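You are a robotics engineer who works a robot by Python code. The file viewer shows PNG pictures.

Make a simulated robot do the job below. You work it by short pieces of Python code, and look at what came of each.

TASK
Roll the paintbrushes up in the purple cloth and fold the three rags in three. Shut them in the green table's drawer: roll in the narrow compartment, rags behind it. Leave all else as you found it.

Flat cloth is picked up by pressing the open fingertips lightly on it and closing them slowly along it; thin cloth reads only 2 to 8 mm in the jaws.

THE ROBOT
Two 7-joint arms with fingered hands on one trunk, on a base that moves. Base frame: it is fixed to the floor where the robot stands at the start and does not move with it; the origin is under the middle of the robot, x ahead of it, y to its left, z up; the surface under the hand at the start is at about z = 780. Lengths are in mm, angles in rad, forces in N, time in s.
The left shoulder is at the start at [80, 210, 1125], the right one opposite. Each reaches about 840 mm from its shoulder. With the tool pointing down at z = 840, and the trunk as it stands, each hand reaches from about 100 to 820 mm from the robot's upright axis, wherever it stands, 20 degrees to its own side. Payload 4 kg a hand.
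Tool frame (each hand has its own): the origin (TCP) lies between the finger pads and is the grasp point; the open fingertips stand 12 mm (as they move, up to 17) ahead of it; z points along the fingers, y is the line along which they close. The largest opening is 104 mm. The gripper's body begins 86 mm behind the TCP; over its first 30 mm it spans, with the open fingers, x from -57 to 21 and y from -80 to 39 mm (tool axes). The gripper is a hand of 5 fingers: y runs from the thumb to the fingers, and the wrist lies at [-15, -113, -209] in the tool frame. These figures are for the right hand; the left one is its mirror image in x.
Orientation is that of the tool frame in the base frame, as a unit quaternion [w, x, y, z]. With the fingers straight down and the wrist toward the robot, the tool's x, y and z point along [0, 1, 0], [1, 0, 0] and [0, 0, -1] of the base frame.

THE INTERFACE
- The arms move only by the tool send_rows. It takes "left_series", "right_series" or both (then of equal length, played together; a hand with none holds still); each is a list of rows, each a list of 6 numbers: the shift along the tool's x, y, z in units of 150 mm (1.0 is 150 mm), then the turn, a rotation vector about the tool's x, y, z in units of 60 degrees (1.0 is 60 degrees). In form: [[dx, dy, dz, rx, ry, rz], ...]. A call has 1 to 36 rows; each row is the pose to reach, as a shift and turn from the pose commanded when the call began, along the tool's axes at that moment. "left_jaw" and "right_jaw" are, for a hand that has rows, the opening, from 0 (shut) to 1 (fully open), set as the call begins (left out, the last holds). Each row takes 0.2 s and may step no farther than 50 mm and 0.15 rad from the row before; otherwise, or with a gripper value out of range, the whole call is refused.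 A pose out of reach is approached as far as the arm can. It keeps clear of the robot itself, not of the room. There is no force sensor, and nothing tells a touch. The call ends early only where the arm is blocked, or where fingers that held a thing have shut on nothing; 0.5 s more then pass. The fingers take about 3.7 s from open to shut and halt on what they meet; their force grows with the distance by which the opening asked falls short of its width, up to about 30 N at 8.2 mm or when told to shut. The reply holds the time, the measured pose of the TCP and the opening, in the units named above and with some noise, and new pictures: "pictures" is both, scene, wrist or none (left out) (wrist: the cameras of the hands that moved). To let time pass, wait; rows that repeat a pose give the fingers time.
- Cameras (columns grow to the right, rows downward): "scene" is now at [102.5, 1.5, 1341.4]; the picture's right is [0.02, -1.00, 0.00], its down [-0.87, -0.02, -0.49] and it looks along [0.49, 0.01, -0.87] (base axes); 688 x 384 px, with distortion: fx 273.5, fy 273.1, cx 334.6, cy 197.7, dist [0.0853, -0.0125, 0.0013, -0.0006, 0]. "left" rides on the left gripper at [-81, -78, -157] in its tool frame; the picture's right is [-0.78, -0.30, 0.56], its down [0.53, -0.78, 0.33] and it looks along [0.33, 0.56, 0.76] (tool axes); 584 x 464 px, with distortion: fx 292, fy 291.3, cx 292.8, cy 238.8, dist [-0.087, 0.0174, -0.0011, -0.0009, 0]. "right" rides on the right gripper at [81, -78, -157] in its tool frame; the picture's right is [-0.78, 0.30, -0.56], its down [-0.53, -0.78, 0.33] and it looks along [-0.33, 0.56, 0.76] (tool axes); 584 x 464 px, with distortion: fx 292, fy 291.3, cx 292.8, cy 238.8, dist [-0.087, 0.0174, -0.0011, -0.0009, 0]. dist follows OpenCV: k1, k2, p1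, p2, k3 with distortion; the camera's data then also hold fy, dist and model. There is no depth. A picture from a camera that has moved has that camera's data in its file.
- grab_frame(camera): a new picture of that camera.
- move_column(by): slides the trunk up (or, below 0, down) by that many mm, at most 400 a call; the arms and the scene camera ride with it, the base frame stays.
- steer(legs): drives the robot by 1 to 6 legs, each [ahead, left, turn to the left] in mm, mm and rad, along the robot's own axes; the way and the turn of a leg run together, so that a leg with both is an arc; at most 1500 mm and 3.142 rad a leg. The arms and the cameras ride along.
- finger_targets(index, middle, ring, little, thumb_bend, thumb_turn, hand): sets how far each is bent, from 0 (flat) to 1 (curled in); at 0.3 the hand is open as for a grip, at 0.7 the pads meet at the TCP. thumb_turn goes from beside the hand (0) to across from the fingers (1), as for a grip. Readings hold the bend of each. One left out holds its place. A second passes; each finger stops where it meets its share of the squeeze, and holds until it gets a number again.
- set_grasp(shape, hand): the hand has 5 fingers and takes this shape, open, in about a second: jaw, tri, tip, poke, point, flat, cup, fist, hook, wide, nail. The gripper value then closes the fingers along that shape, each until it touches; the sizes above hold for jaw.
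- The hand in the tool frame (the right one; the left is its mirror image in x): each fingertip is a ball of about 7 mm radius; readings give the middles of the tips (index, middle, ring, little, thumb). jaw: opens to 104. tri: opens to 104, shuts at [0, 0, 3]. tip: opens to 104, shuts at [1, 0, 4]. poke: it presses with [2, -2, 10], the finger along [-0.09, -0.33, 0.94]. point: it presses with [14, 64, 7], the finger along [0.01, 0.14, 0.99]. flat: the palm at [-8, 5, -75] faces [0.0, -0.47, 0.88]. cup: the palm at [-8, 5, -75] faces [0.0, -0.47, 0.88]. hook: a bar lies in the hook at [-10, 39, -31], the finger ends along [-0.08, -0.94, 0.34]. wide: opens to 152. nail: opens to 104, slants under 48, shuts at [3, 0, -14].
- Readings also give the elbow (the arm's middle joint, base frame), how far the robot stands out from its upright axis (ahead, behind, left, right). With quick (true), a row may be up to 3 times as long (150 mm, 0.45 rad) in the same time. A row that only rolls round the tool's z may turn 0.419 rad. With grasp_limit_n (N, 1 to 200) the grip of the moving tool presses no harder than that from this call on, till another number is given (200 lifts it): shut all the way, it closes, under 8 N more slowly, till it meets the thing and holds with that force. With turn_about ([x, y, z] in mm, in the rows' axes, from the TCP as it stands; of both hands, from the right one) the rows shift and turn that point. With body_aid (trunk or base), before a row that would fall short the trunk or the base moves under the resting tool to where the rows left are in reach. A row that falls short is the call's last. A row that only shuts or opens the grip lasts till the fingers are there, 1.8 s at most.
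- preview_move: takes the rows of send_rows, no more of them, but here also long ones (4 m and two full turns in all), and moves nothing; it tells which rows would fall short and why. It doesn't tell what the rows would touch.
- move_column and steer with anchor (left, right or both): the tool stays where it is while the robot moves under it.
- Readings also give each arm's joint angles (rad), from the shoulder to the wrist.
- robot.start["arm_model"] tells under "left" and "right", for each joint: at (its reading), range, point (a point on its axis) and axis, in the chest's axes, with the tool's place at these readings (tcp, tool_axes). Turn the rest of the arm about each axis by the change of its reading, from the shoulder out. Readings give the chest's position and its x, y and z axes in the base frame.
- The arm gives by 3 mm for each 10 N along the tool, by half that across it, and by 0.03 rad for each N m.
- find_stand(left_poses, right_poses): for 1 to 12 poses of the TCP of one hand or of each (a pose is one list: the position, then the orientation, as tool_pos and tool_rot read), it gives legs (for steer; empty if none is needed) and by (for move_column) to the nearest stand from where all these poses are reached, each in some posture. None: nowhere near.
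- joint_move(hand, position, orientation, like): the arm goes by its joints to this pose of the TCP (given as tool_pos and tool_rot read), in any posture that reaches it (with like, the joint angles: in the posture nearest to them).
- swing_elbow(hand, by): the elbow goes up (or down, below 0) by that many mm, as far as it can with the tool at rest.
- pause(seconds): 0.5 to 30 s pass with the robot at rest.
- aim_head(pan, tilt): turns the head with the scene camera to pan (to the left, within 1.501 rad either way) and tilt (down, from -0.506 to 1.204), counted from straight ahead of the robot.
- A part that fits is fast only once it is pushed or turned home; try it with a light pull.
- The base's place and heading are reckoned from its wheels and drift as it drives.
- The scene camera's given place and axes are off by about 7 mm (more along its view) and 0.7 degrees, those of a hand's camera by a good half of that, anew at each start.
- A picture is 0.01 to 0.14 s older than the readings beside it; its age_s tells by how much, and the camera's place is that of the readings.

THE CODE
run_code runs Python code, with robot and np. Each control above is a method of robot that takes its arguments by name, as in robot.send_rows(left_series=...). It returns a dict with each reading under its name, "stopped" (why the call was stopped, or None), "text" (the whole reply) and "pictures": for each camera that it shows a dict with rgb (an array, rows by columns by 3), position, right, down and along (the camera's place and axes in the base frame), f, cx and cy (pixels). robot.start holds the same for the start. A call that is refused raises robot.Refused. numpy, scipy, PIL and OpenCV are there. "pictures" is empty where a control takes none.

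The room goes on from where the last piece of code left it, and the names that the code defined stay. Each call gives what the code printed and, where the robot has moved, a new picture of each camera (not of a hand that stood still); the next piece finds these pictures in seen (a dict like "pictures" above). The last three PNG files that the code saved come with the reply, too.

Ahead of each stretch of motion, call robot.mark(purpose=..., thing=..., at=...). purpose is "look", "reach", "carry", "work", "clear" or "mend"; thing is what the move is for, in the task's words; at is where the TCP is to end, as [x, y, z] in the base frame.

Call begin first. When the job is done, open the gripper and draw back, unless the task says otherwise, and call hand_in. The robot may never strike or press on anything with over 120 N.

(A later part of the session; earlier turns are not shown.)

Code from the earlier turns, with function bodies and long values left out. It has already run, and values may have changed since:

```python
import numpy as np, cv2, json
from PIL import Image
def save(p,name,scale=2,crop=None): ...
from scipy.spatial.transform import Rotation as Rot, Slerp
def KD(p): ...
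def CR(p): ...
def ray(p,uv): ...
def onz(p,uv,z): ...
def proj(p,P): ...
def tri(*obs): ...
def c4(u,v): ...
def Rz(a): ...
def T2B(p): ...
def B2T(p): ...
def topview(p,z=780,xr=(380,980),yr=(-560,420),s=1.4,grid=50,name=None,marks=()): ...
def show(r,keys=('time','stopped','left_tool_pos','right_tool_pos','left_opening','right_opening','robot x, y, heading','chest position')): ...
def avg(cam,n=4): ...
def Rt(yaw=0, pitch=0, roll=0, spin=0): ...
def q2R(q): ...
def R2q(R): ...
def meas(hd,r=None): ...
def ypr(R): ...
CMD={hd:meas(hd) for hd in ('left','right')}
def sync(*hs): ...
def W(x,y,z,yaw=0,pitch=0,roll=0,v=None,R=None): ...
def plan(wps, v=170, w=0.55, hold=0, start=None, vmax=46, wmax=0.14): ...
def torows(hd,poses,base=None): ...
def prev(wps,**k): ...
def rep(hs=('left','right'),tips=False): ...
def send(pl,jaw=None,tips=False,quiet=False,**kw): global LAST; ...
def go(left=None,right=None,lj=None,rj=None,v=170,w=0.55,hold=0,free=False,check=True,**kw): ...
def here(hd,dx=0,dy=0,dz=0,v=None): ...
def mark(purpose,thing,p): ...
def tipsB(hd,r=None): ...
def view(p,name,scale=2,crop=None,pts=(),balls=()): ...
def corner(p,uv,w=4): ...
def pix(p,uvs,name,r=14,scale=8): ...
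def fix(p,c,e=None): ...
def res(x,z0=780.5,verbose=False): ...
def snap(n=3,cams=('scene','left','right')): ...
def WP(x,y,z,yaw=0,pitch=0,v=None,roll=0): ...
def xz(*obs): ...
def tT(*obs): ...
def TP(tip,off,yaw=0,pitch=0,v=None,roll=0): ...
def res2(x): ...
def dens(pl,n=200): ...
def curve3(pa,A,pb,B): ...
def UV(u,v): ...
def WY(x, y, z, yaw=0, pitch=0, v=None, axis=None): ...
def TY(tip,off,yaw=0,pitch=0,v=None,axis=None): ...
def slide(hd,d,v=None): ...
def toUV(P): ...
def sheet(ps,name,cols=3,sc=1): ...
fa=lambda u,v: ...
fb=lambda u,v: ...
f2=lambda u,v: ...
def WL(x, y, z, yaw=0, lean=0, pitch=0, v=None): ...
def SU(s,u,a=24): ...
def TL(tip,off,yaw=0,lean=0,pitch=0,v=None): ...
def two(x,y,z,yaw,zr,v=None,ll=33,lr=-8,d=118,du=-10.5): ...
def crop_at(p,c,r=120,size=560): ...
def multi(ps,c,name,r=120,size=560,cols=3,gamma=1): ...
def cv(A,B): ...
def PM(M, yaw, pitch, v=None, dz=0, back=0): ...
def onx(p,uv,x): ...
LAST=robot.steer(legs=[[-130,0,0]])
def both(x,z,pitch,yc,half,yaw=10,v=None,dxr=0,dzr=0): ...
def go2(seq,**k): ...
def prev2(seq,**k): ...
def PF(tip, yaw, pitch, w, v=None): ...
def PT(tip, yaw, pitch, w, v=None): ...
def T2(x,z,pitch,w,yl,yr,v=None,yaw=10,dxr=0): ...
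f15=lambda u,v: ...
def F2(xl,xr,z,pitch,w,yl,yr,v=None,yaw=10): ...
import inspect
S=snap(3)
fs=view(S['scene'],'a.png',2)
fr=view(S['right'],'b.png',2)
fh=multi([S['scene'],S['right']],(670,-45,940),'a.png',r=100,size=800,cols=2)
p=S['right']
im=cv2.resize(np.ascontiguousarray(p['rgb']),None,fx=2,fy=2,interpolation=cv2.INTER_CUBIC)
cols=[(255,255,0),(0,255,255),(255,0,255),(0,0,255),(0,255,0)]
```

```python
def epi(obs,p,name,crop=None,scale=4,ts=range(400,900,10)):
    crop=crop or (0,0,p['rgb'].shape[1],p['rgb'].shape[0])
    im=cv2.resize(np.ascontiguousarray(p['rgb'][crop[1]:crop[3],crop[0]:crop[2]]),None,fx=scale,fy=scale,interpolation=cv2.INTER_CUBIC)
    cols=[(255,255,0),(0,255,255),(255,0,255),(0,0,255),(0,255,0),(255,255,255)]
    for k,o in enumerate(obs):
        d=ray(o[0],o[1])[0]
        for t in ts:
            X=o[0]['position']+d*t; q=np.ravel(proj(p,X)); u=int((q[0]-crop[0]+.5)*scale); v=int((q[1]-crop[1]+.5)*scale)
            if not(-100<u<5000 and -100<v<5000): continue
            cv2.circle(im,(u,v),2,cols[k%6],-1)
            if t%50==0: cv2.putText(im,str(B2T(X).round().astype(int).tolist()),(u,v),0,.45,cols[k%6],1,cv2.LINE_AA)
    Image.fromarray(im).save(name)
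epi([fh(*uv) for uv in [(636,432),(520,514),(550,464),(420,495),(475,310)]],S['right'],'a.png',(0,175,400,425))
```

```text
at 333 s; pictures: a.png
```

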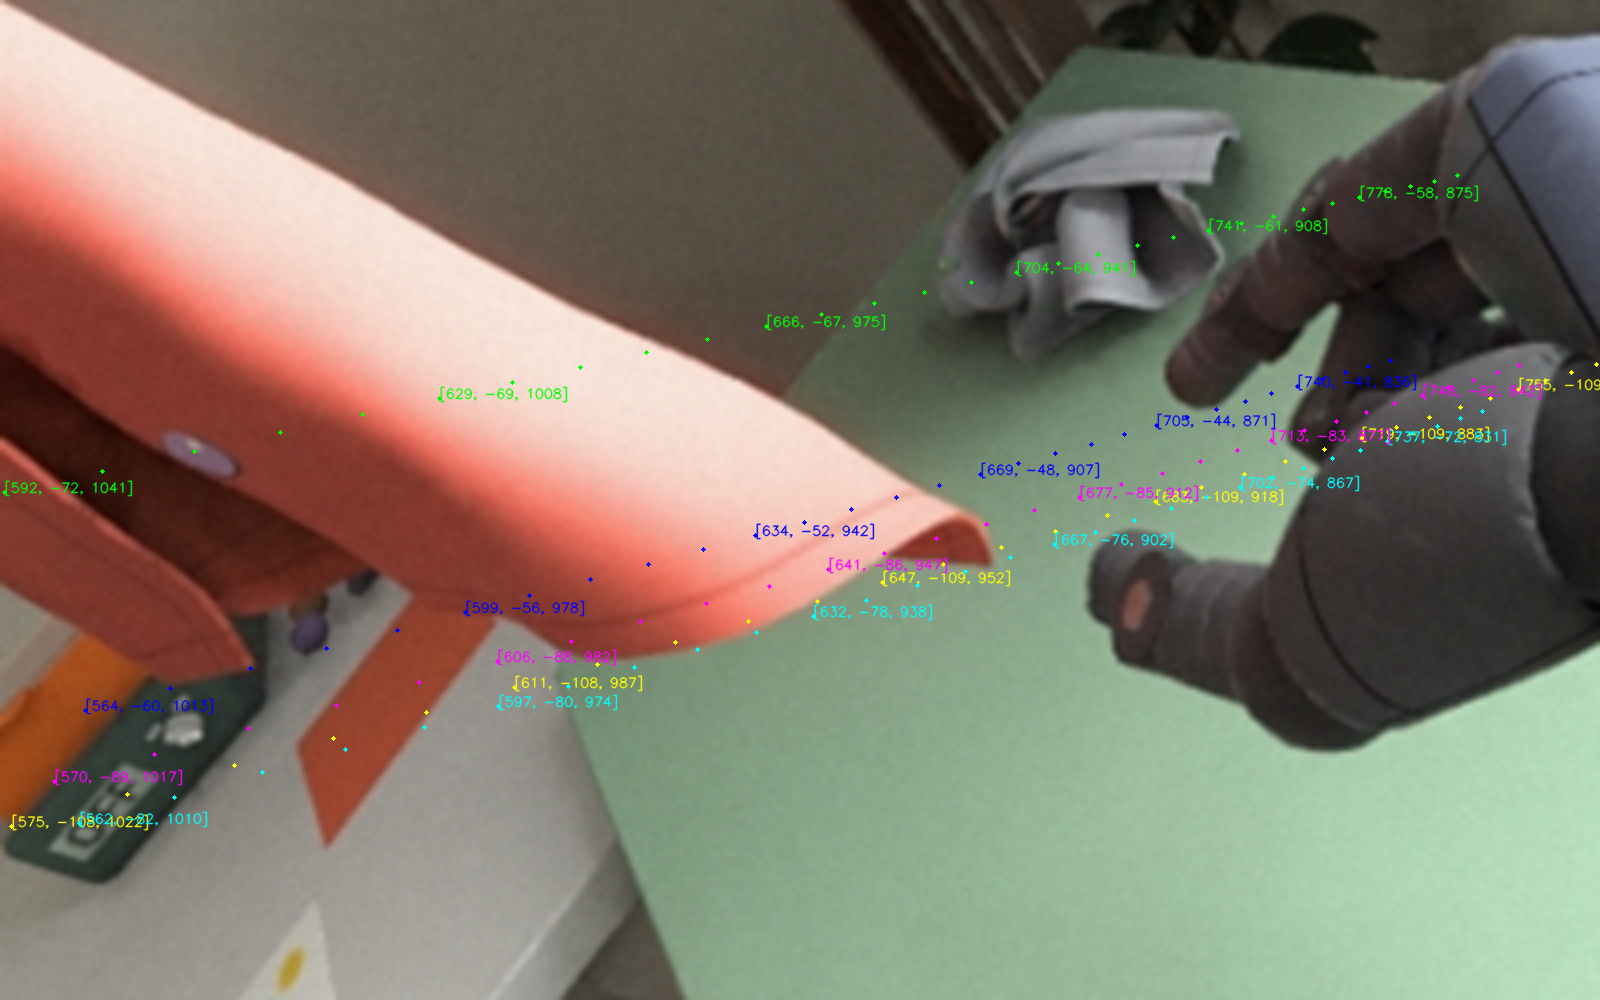

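```python
M=np.array([650,-75,929.])
q2=TL(M,(0,0,3.5),24,-78,0,v=60)
q1=dict(p=q2['p']-30*q2['R'][:,2]+[0,0,-12],R=q2['R'],v=90)
print(q1['p'],q2['p'])
t=prev({'right':[q1,q2]})['text']; print(t[:300])
mark('reach','red rag corner',q2['p'])
go(right=[q1,q2],rj=30,tips=True)
S=snap(3,('scene','right'))
fh=multi([S['scene'],S['right']],M,'a.png',r=80,size=800,cols=2)
```

```text
[ 663.3 -104.9  924. ] [651.4 -78.1 929.7]
every row is in reach
right fingertips at the last pose, as now bent (base frame): [[656.0, 132.0, 930.0], [672.0, 77.0, 932.0], [677.0, 66.0, 918.0], [682.0, 59.0, 908.0], [626.0, 104.0, 930.0]]
t=334.7 
  right pos [649.3 -77.5 931. ] ypr [23.6  0.2 77.9] err [-2.1  0.6  1.3] open 25.8 q [-0.2, 0.9, 0.76, 0.51, 0.84, -1.44, -0.38] elbow [ 337. -257. 1026.]
    tips [[-0.3, 21.4, 3.5], [-8.7, -4.8, -46.0], [-24.7, -6.9, -54.7], [-36.8, -8.2, -62.0], [-0.3, -23.2, 3.2]] bend [0.58, 0.93, 0.95, 0.96, 0.6, 1.0]
at 335 s; pictures: scene, right, a.png
```

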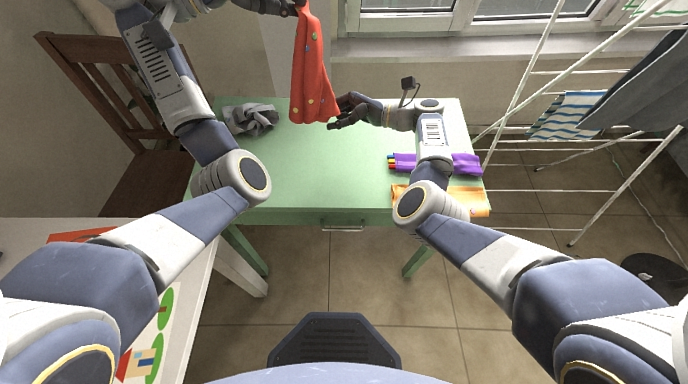

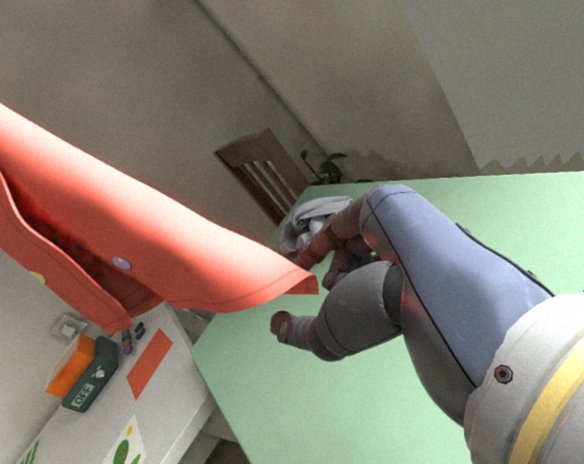

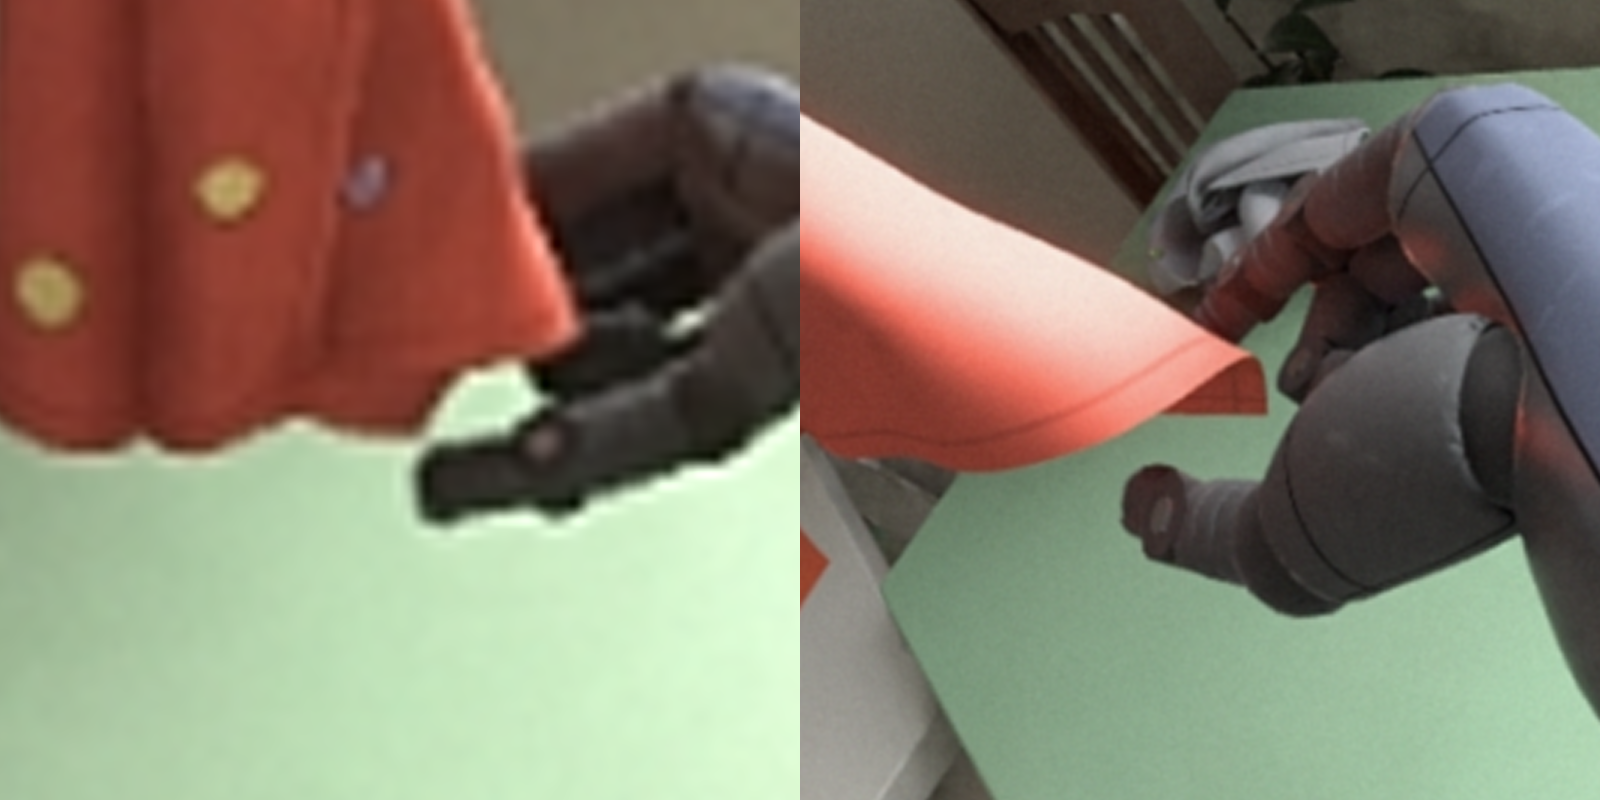

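```python
C,e=tT(fh(424,432),fh(1266,414)); print(C,e)
p,R=meas('right'); print('corner in tool',R.T@(C-p))
th,e=tT(fh(445,480),fh(1152,500)); print('thumb',th,e,R.T@(th-p))
print('edge1',tT(fh(462,373),fh(1225,362)))
epi([fh(*uv) for uv in [(424,432),(462,373),(360,432),(297,418)]],S['right'],'a.png',(150,200,400,380),scale=6,ts=range(600,800,5))
```

```text
[657.3 -77.3 913.6] [0.5, 0.5]
corner in tool [-17.6   7.4   0.7]
thumb [626.4 -83.  931.8] [0.2, 0.2] [  1.6 -23.2   3.9]
edge1 (array([657.5, -84.8, 934.7]), [2.5, 2.5])
at 335 s; pictures: a.png
```

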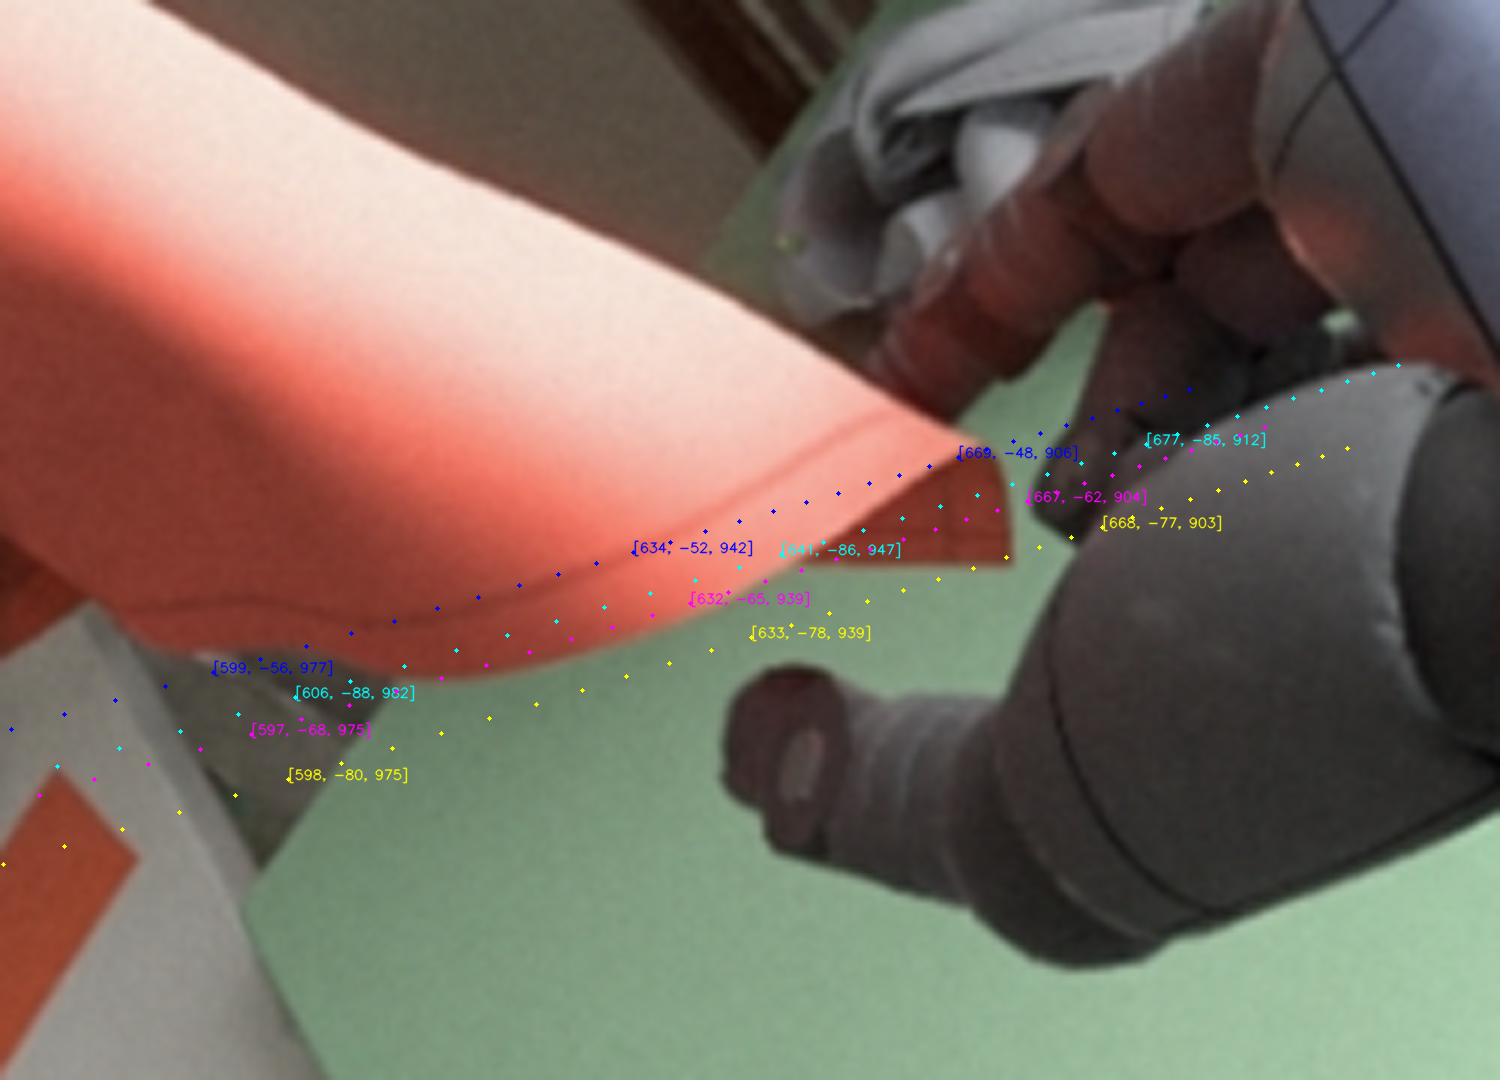

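```python
mark('reach','red rag corner',CMD['right'][0]+[0,0,4])
go(right=[here('right',0.5,0.5,4)],quiet=True)
go(right=[here('right')],rj=0,hold=2,tips=True,grasp_limit_n=15)
S=snap(3,('scene','right'))
fh=multi([S['scene'],S['right']],M,'a.png',r=80,size=800,cols=2)
```

```text
t=336.9 
  right pos [650.2 -77.2 935.1] ypr [23.6  0.2 77.9] err [-1.6  0.4  1.4] open 0.0 q [-0.2, 0.9, 0.76, 0.52, 0.84, -1.44, -0.37] elbow [ 337. -256. 1027.]
    tips [[2.5, 5.6, 4.8], [-8.6, -4.0, -53.0], [-24.6, -7.0, -60.8], [-35.6, -8.0, -65.8], [-0.1, -8.7, 3.8]] bend [0.68, 0.97, 0.99, 0.99, 0.7, 1.0]
at 337 s; pictures: scene, right, a.png
```

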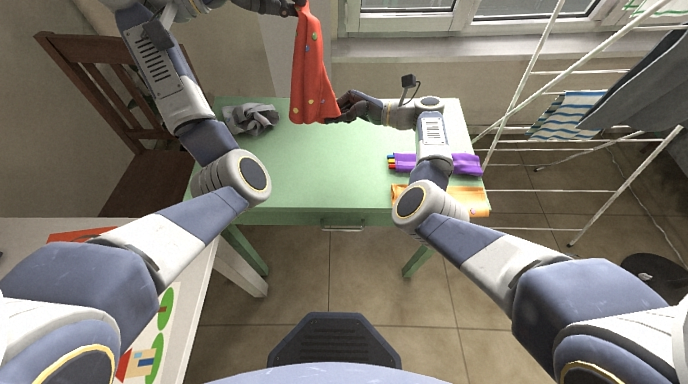

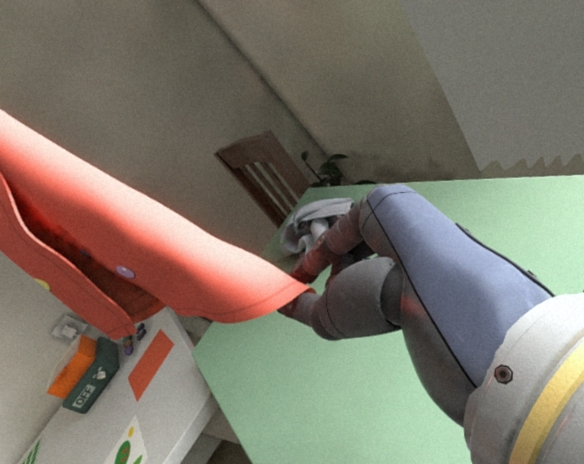

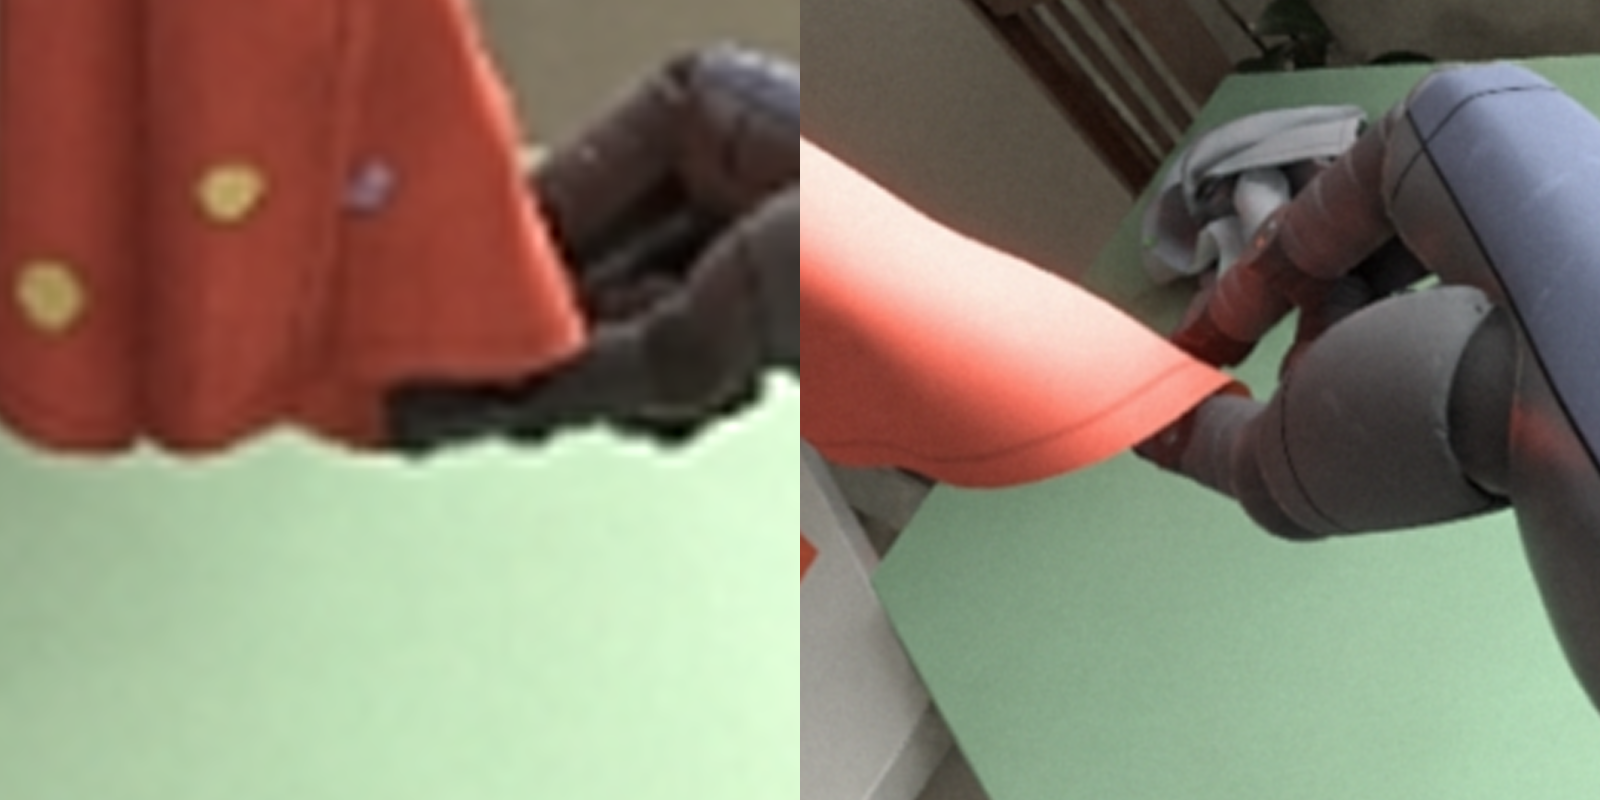

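```python
r1=TL((640,-135,1030),(0,0,3.5),26,-55,-10)
r2=TL((620,-190,1165),(0,0,3.5),30,-25,-28)
l1=WL(622,15,1185,-72,5,-50)
l2=WL(605,48,1130,-62,15,-40)
for q in (r1,r2,l1,l2):
    print(q['p'],'wrist',q['p']+q['R']@np.array([-15,-113,-209]),'z',q['R'][:,2].round(2),'y',q['R'][:,1].round(2))
pl=plan({'left':[l1,l2],'right':[r1,r2]},v=150)
print([round(np.linalg.norm(a[0]-b[0])) for a,b in zip(pl['left'],pl['right'])])
print(prev({'left':[l1,l2],'right':[r1,r2]})['text'][:300])
```

```text
[ 640.9 -137.7 1032. ] wrist [ 603.  -356.3 1118.3] z [-0.3  0.8 -0.6] y [0.9 0.4 0.2]
[ 619.4 -192.  1167.8] wrist [ 509.6 -373.2 1276.4] z [ 0.2  0.6 -0.8] y [0.8 0.4 0.5]
[ 622.   15. 1185.] wrist [ 553.1  237.7 1233.1] z [ 0.1 -0.8 -0.6] y [ 0.2 -0.6  0.8]
[ 605.   48. 1130.] wrist [ 537.2  259.8 1215. ] z [ 0.1 -0.7 -0.7] y [ 0.4 -0.7  0.6]
[246, 234, 224, 218, 214, 213, 215, 221, 230, 243]
every row is in reach
left fingertips at the last pose, as now bent (base frame): [[567.0, 214.0, 1131.0], [555.0, 264.0, 1170.0], [566.0, 280.0, 1171.0], [573.0, 290.0, 1171.0], [560.0, 224.0, 1121.0]]
right fingertips at the last pose, as now bent (base frame): [[647.0, 5.0, 1169.0], [651.0, -41.0
at 337 s; pictures: scene
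```

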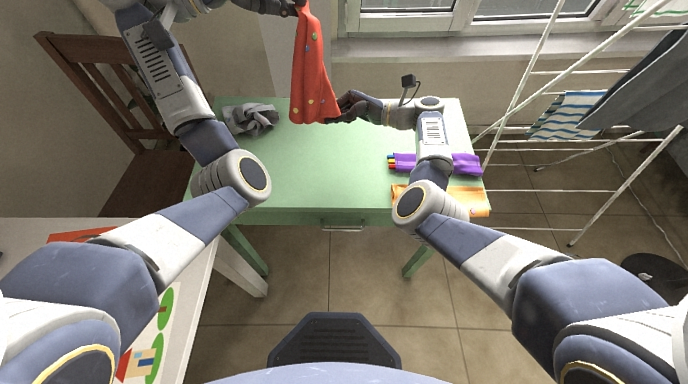

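```python
mark('carry','red rag',r2['p'])
go(left=[l1,l2],right=[r1,r2],v=150,tips=True)
S=snap(3)
fh=multi([S['scene'],S['right'],S['left']],(610,-70,1090),'a.png',r=200,size=600,cols=3)
```

```text
t=339.5 
  left pos [ 605.7   47.5 1129.9] ypr [-61.9 -40.1 -15.3] err [ 0.7 -0.5 -0.1] open 0.0 q [0.24, 0.95, 0.21, 1.2, 1.3, -1.84, -0.84] elbow [ 346.  156. 1034.]
    tips [[-2.3, 5.6, 4.7], [9.8, -1.4, -58.4], [26.2, -4.8, -66.1], [36.9, -6.1, -70.3], [0.2, -9.3, 4.5]] bend [0.66, 1.0, 1.0, 1.0, 0.7, 1.0]
  right pos [ 616.4 -191.6 1169.5] ypr [ 29.7 -28.2  24.8] err [-3.   0.4  1.7] open 0.0 q [-0.21, 0.99, 0.51, 1.6, 0.61, -1.79, -0.34] elbow [ 353. -255. 1045.]
    tips [[2.5, 5.6, 4.8], [-9.6, -1.8, -58.5], [-25.1, -4.0, -66.2], [-36.2, -5.9, -69.9], [0.2, -8.6, 4.2]] bend [0.68, 1.0, 1.0, 1.0, 0.7, 1.0]
at 341 s; pictures: scene, right, left, a.png
```

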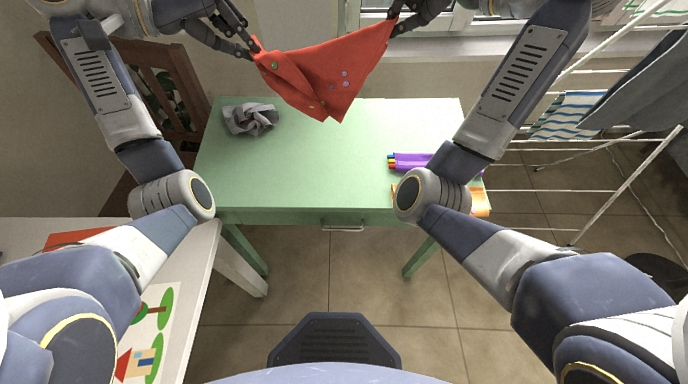

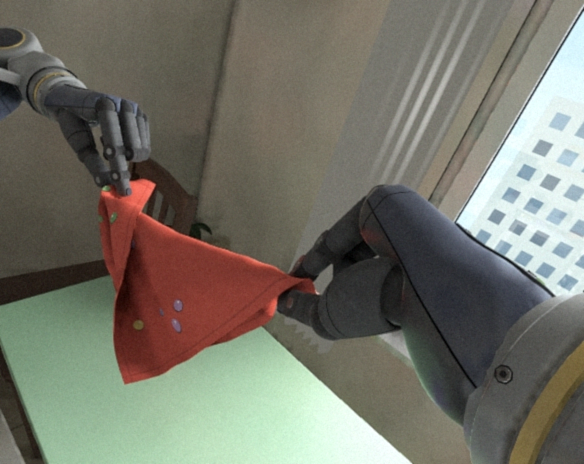

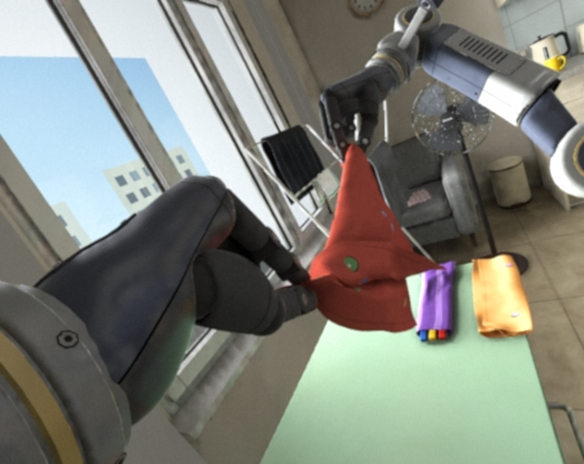

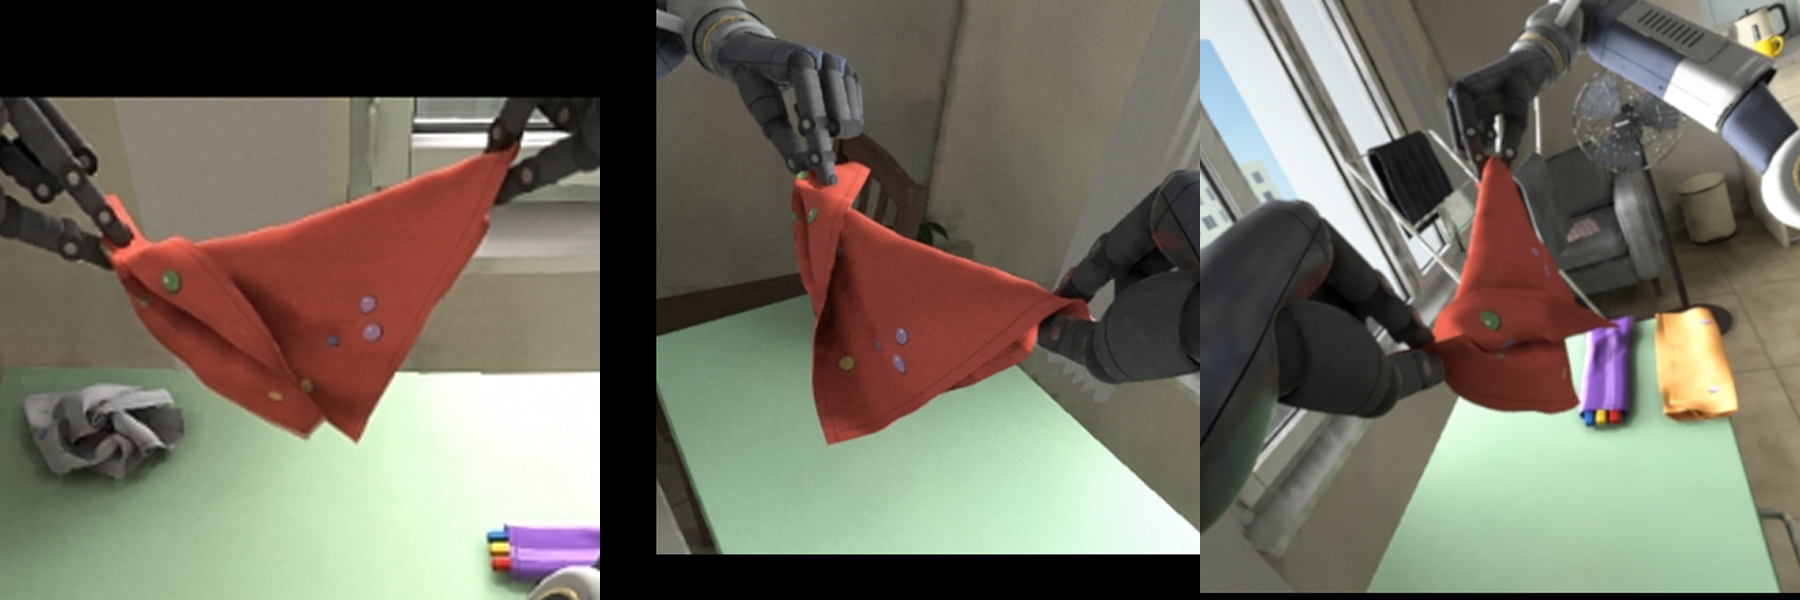

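```python
la=TL((590,30,965),(0,0,3.5),-24,70,0)
print(prev({'left':[here('left',0,25,5),la]})['text'][:200])
mark('clear','red rag',la['p'])
go(left=[here('left')],lj=30,hold=1,quiet=True)
go(left=[here('left',0,25,5,v=100),WL(595,70,1060,-45,42,-20),la],v=150,tips=True)
robot.pause(seconds=1.0)
S=snap(3)
fh=multi([S['scene'],S['right'],S['left']],(620,-160,1000),'a.png',r=200,size=600,cols=3)
```

```text
every row is in reach
left fingertips at the last pose, as now bent (base frame): [[561.0, 198.0, 966.0], [561.0, 261.0, 978.0], [561.0, 275.0, 964.0], [559.0, 282.0, 955.0], [546.0, 201.0, 965.0]]
t=345.2 
  left pos [591.7  32.4 966.3] ypr [-24.1   0.1 -70.3] err [ 0.4 -0.6  0.1] open 30.0 q [0.3, 0.7, 0.08, 0.94, 1.25, -1.7, -0.17] elbow [289. 156. 983.]
    tips [[-1.1, 21.7, 4.6], [8.5, -3.6, -47.2], [25.3, -7.6, -55.1], [37.0, -8.3, -61.8], [0.0, -23.1, 3.4]] bend [0.58, 0.93, 0.95, 0.96, 0.58, 1.0]
at 349 s; pictures: scene, left, a.png
```

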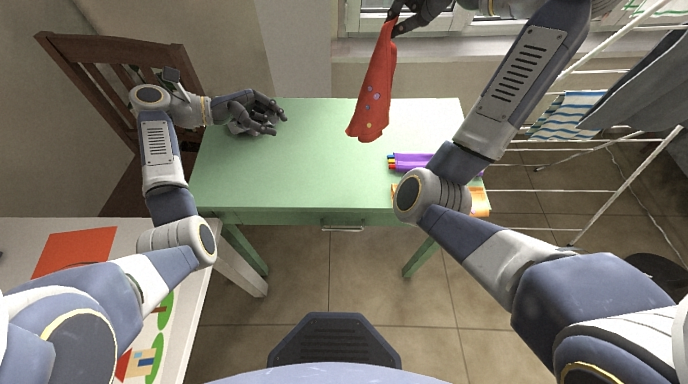

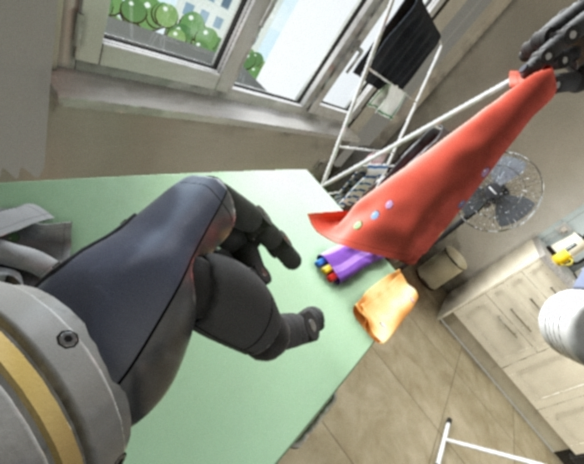

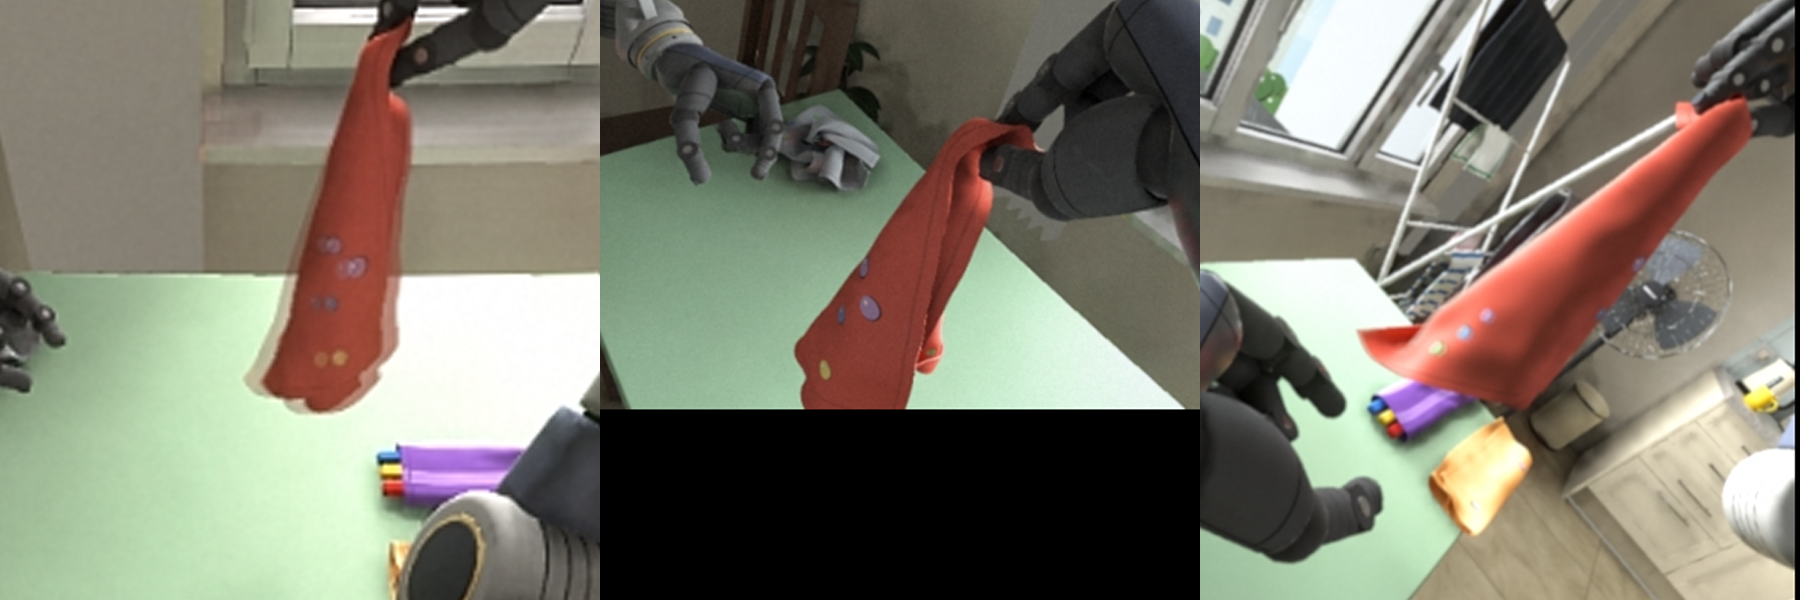

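```python
S=snap(2)
fh=multi([S['scene'],S['left']],(600,-165,950),'a.png',r=110,size=800,cols=2)
fr=view(S['right'],'b.png',3,(0,230,400,464))
```

```text
at 349 s; pictures: a.png, b.png
```

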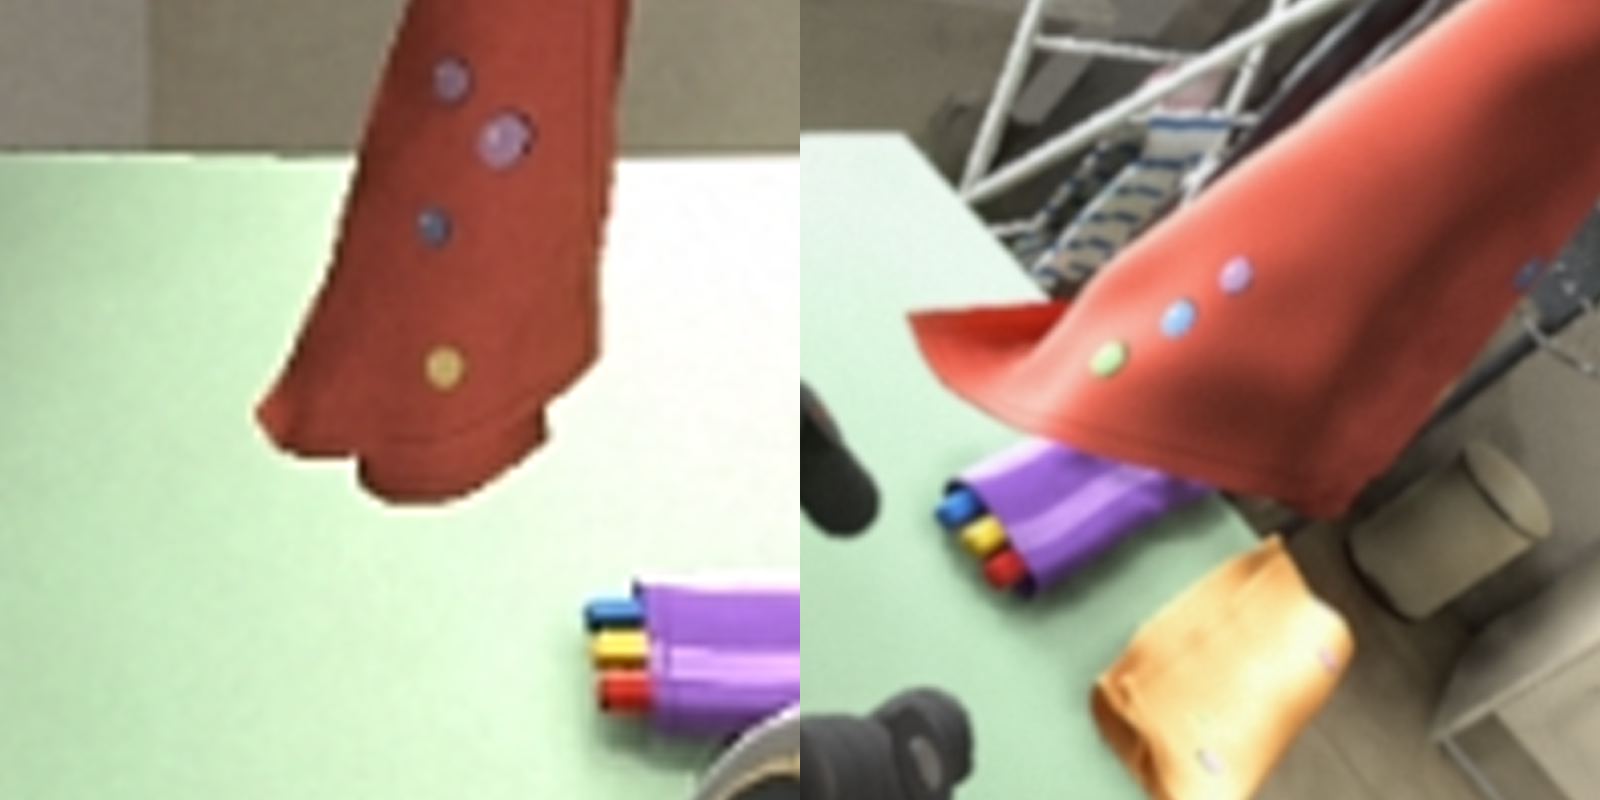

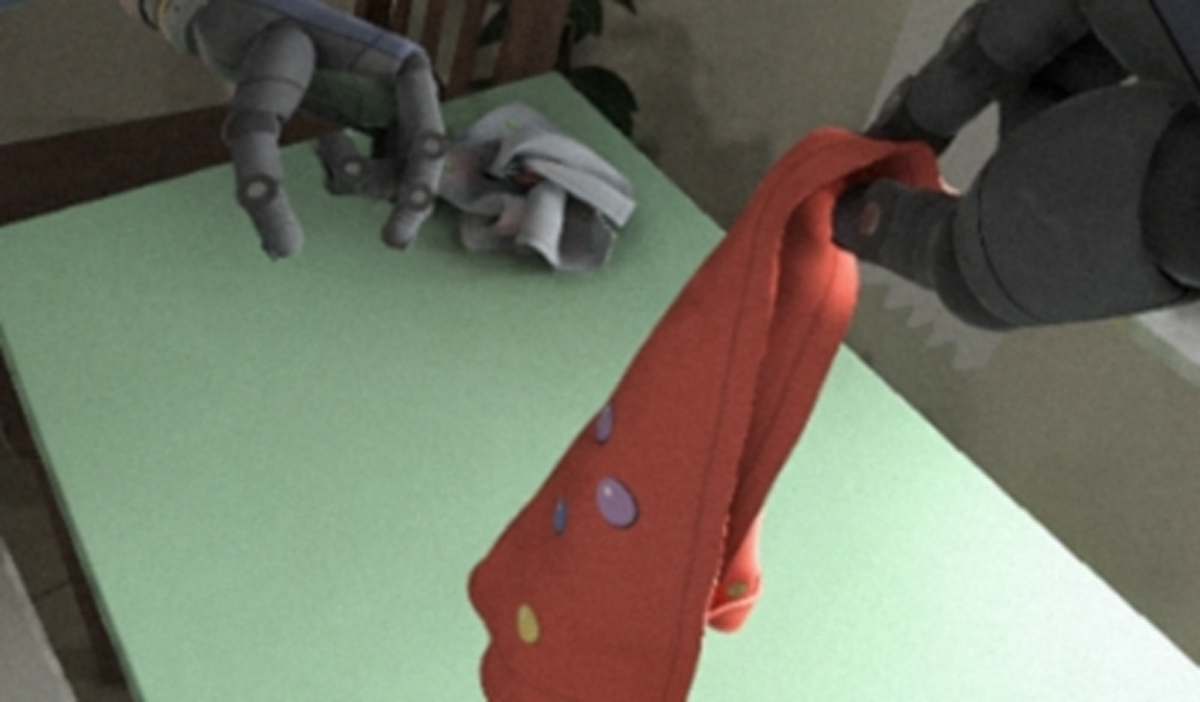

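```python
epi([fh(*uv) for uv in [(598,358),(545,402),(445,368),(548,438),(256,412),(420,505)]],S['left'],'a.png',(290,130,500,310),scale=7,ts=range(580,800,5))
for hd in ('left','right'):
    am=robot.start['arm_model'][hd]
    print(hd,[np.round(j['range'],2).tolist() for j in am['joints']] if 'joints' in am else am)
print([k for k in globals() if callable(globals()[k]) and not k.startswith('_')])
```

```text
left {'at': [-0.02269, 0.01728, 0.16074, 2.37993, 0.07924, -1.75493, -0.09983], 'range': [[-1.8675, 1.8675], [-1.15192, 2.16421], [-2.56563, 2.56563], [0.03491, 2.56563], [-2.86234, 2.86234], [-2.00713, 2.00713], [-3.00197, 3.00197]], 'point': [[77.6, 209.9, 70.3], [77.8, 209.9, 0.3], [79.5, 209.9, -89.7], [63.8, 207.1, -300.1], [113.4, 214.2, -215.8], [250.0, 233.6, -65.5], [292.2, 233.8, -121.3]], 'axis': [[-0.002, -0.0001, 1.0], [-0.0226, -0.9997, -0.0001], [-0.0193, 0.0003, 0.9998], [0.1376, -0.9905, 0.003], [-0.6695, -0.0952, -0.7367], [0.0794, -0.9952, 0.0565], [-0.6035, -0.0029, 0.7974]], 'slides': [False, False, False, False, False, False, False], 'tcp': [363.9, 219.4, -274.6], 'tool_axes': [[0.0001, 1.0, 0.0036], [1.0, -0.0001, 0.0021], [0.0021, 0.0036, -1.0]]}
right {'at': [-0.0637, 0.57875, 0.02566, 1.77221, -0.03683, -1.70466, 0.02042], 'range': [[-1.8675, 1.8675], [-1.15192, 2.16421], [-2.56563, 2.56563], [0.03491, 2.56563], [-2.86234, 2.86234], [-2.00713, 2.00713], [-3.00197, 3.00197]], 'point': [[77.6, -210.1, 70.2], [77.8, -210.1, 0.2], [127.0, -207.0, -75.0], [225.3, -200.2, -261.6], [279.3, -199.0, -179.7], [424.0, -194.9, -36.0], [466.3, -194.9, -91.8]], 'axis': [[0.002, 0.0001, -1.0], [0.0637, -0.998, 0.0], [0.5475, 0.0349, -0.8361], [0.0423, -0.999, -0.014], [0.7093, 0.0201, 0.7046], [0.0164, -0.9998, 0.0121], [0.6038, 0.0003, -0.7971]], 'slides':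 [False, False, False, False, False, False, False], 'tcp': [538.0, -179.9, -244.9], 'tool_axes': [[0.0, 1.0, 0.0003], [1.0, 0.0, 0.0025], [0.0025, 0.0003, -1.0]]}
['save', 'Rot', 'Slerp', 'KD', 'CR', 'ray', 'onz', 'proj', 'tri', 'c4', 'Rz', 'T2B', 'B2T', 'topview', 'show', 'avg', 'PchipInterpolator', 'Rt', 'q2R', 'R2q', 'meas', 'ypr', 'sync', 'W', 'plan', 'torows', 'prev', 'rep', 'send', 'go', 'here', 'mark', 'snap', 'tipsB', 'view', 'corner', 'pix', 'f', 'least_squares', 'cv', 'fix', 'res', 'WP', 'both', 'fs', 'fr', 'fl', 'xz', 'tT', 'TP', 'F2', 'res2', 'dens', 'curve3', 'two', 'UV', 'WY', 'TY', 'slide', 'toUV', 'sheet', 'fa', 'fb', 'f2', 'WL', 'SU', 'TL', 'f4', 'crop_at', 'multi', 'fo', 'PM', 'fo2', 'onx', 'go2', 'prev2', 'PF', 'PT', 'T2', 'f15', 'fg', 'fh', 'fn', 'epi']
at 349 s; pictures: a.png
```

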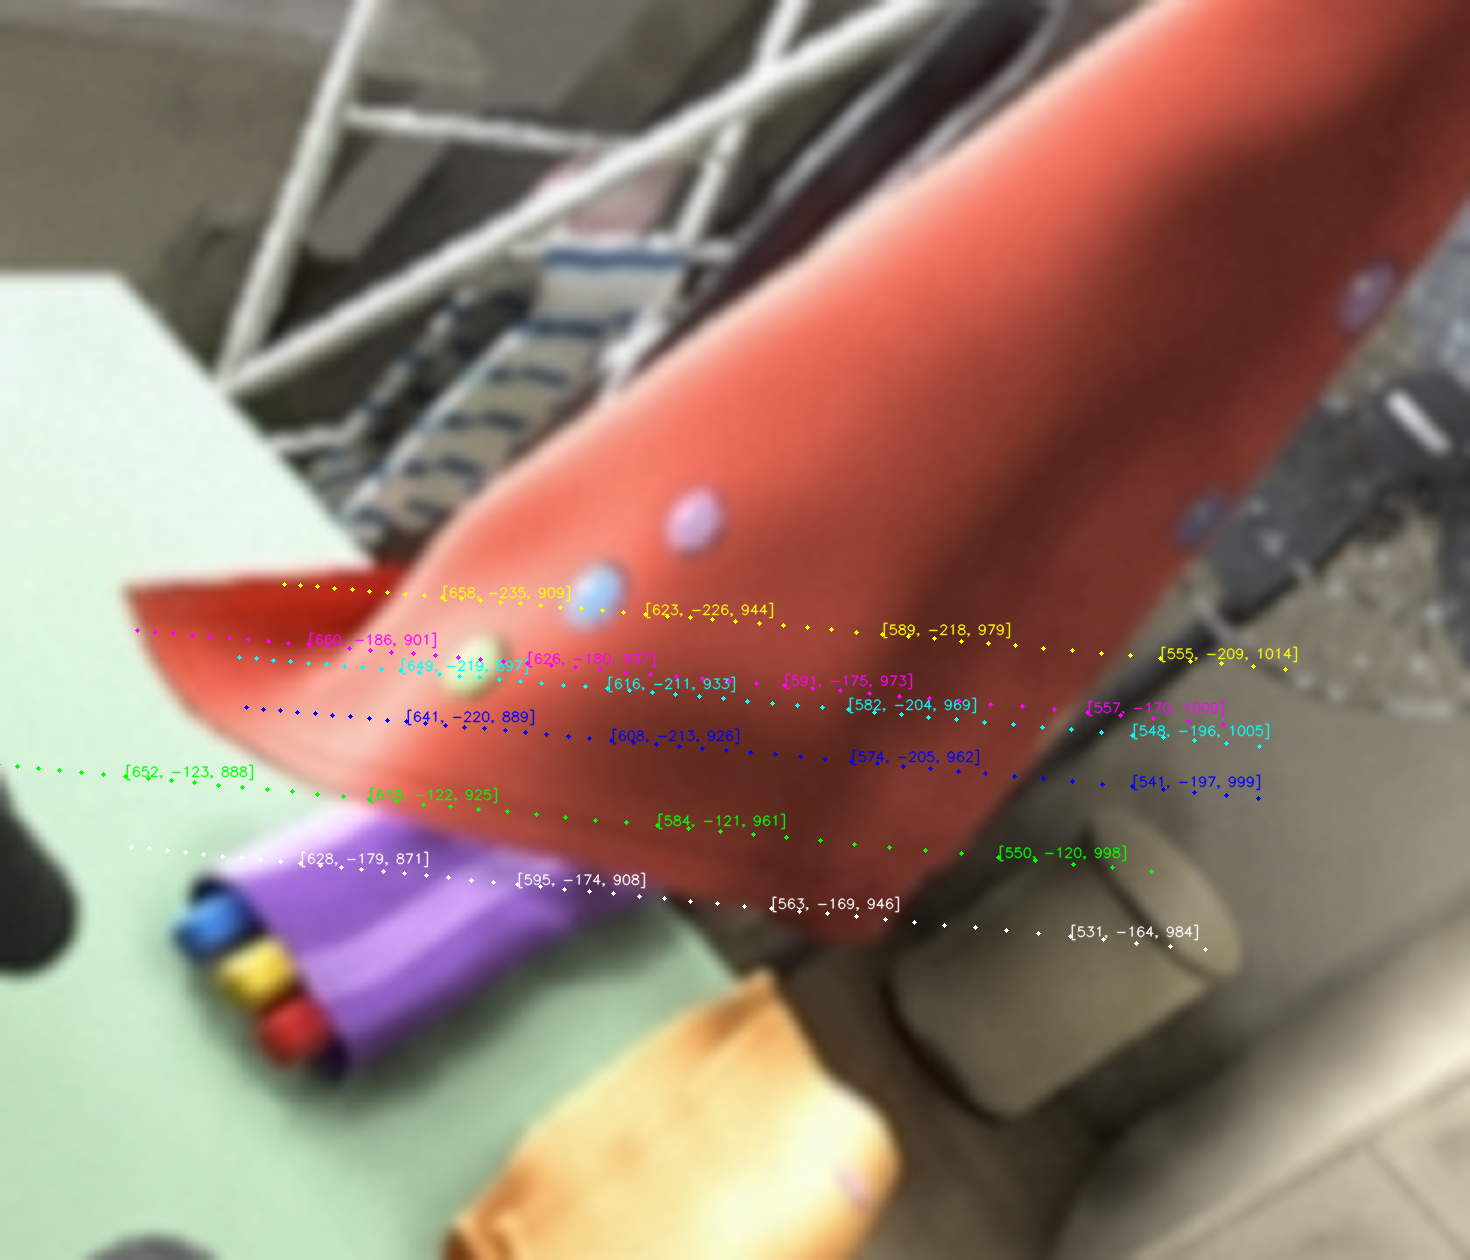

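```python
def chest():
    r=LAST; 
    ks=[k for k in r if 'chest' in k]; return {k:r[k] for k in ks}
print(chest())
def FK(hd,q):
    am=robot.start['arm_model'][hd]; R=np.eye(3); t=np.zeros(3); pts=[]
    for i in range(7):
        a=np.array(am['axis'][i]); p=np.array(am['point'][i]); pts.append(R@p+t)
        Ri=Rot.from_rotvec(a/np.linalg.norm(a)*(q[i]-am['at'][i])).as_matrix()
        t=R@(p-Ri@p)+t; R=R@Ri
    return R@np.array(am['tcp'])+t, R@np.array(am['tool_axes']).T, np.array(pts)
for hd in ('left','right'):
    print(FK(hd,LAST[hd+'_joint angles'])[0])
```

```text
{'chest position': [71.3, -88.0, 1224.2], 'chest axes': [[0.956, 0.2935, -0.0031], [-0.2935, 0.956, -0.0003], [0.0029, 0.0012, 1.0]]}
[ 548.3  136.6 -255.5]
[572.2 -87.2 -51.6]
at 349 s; pictures: none, as the robot has not moved
```

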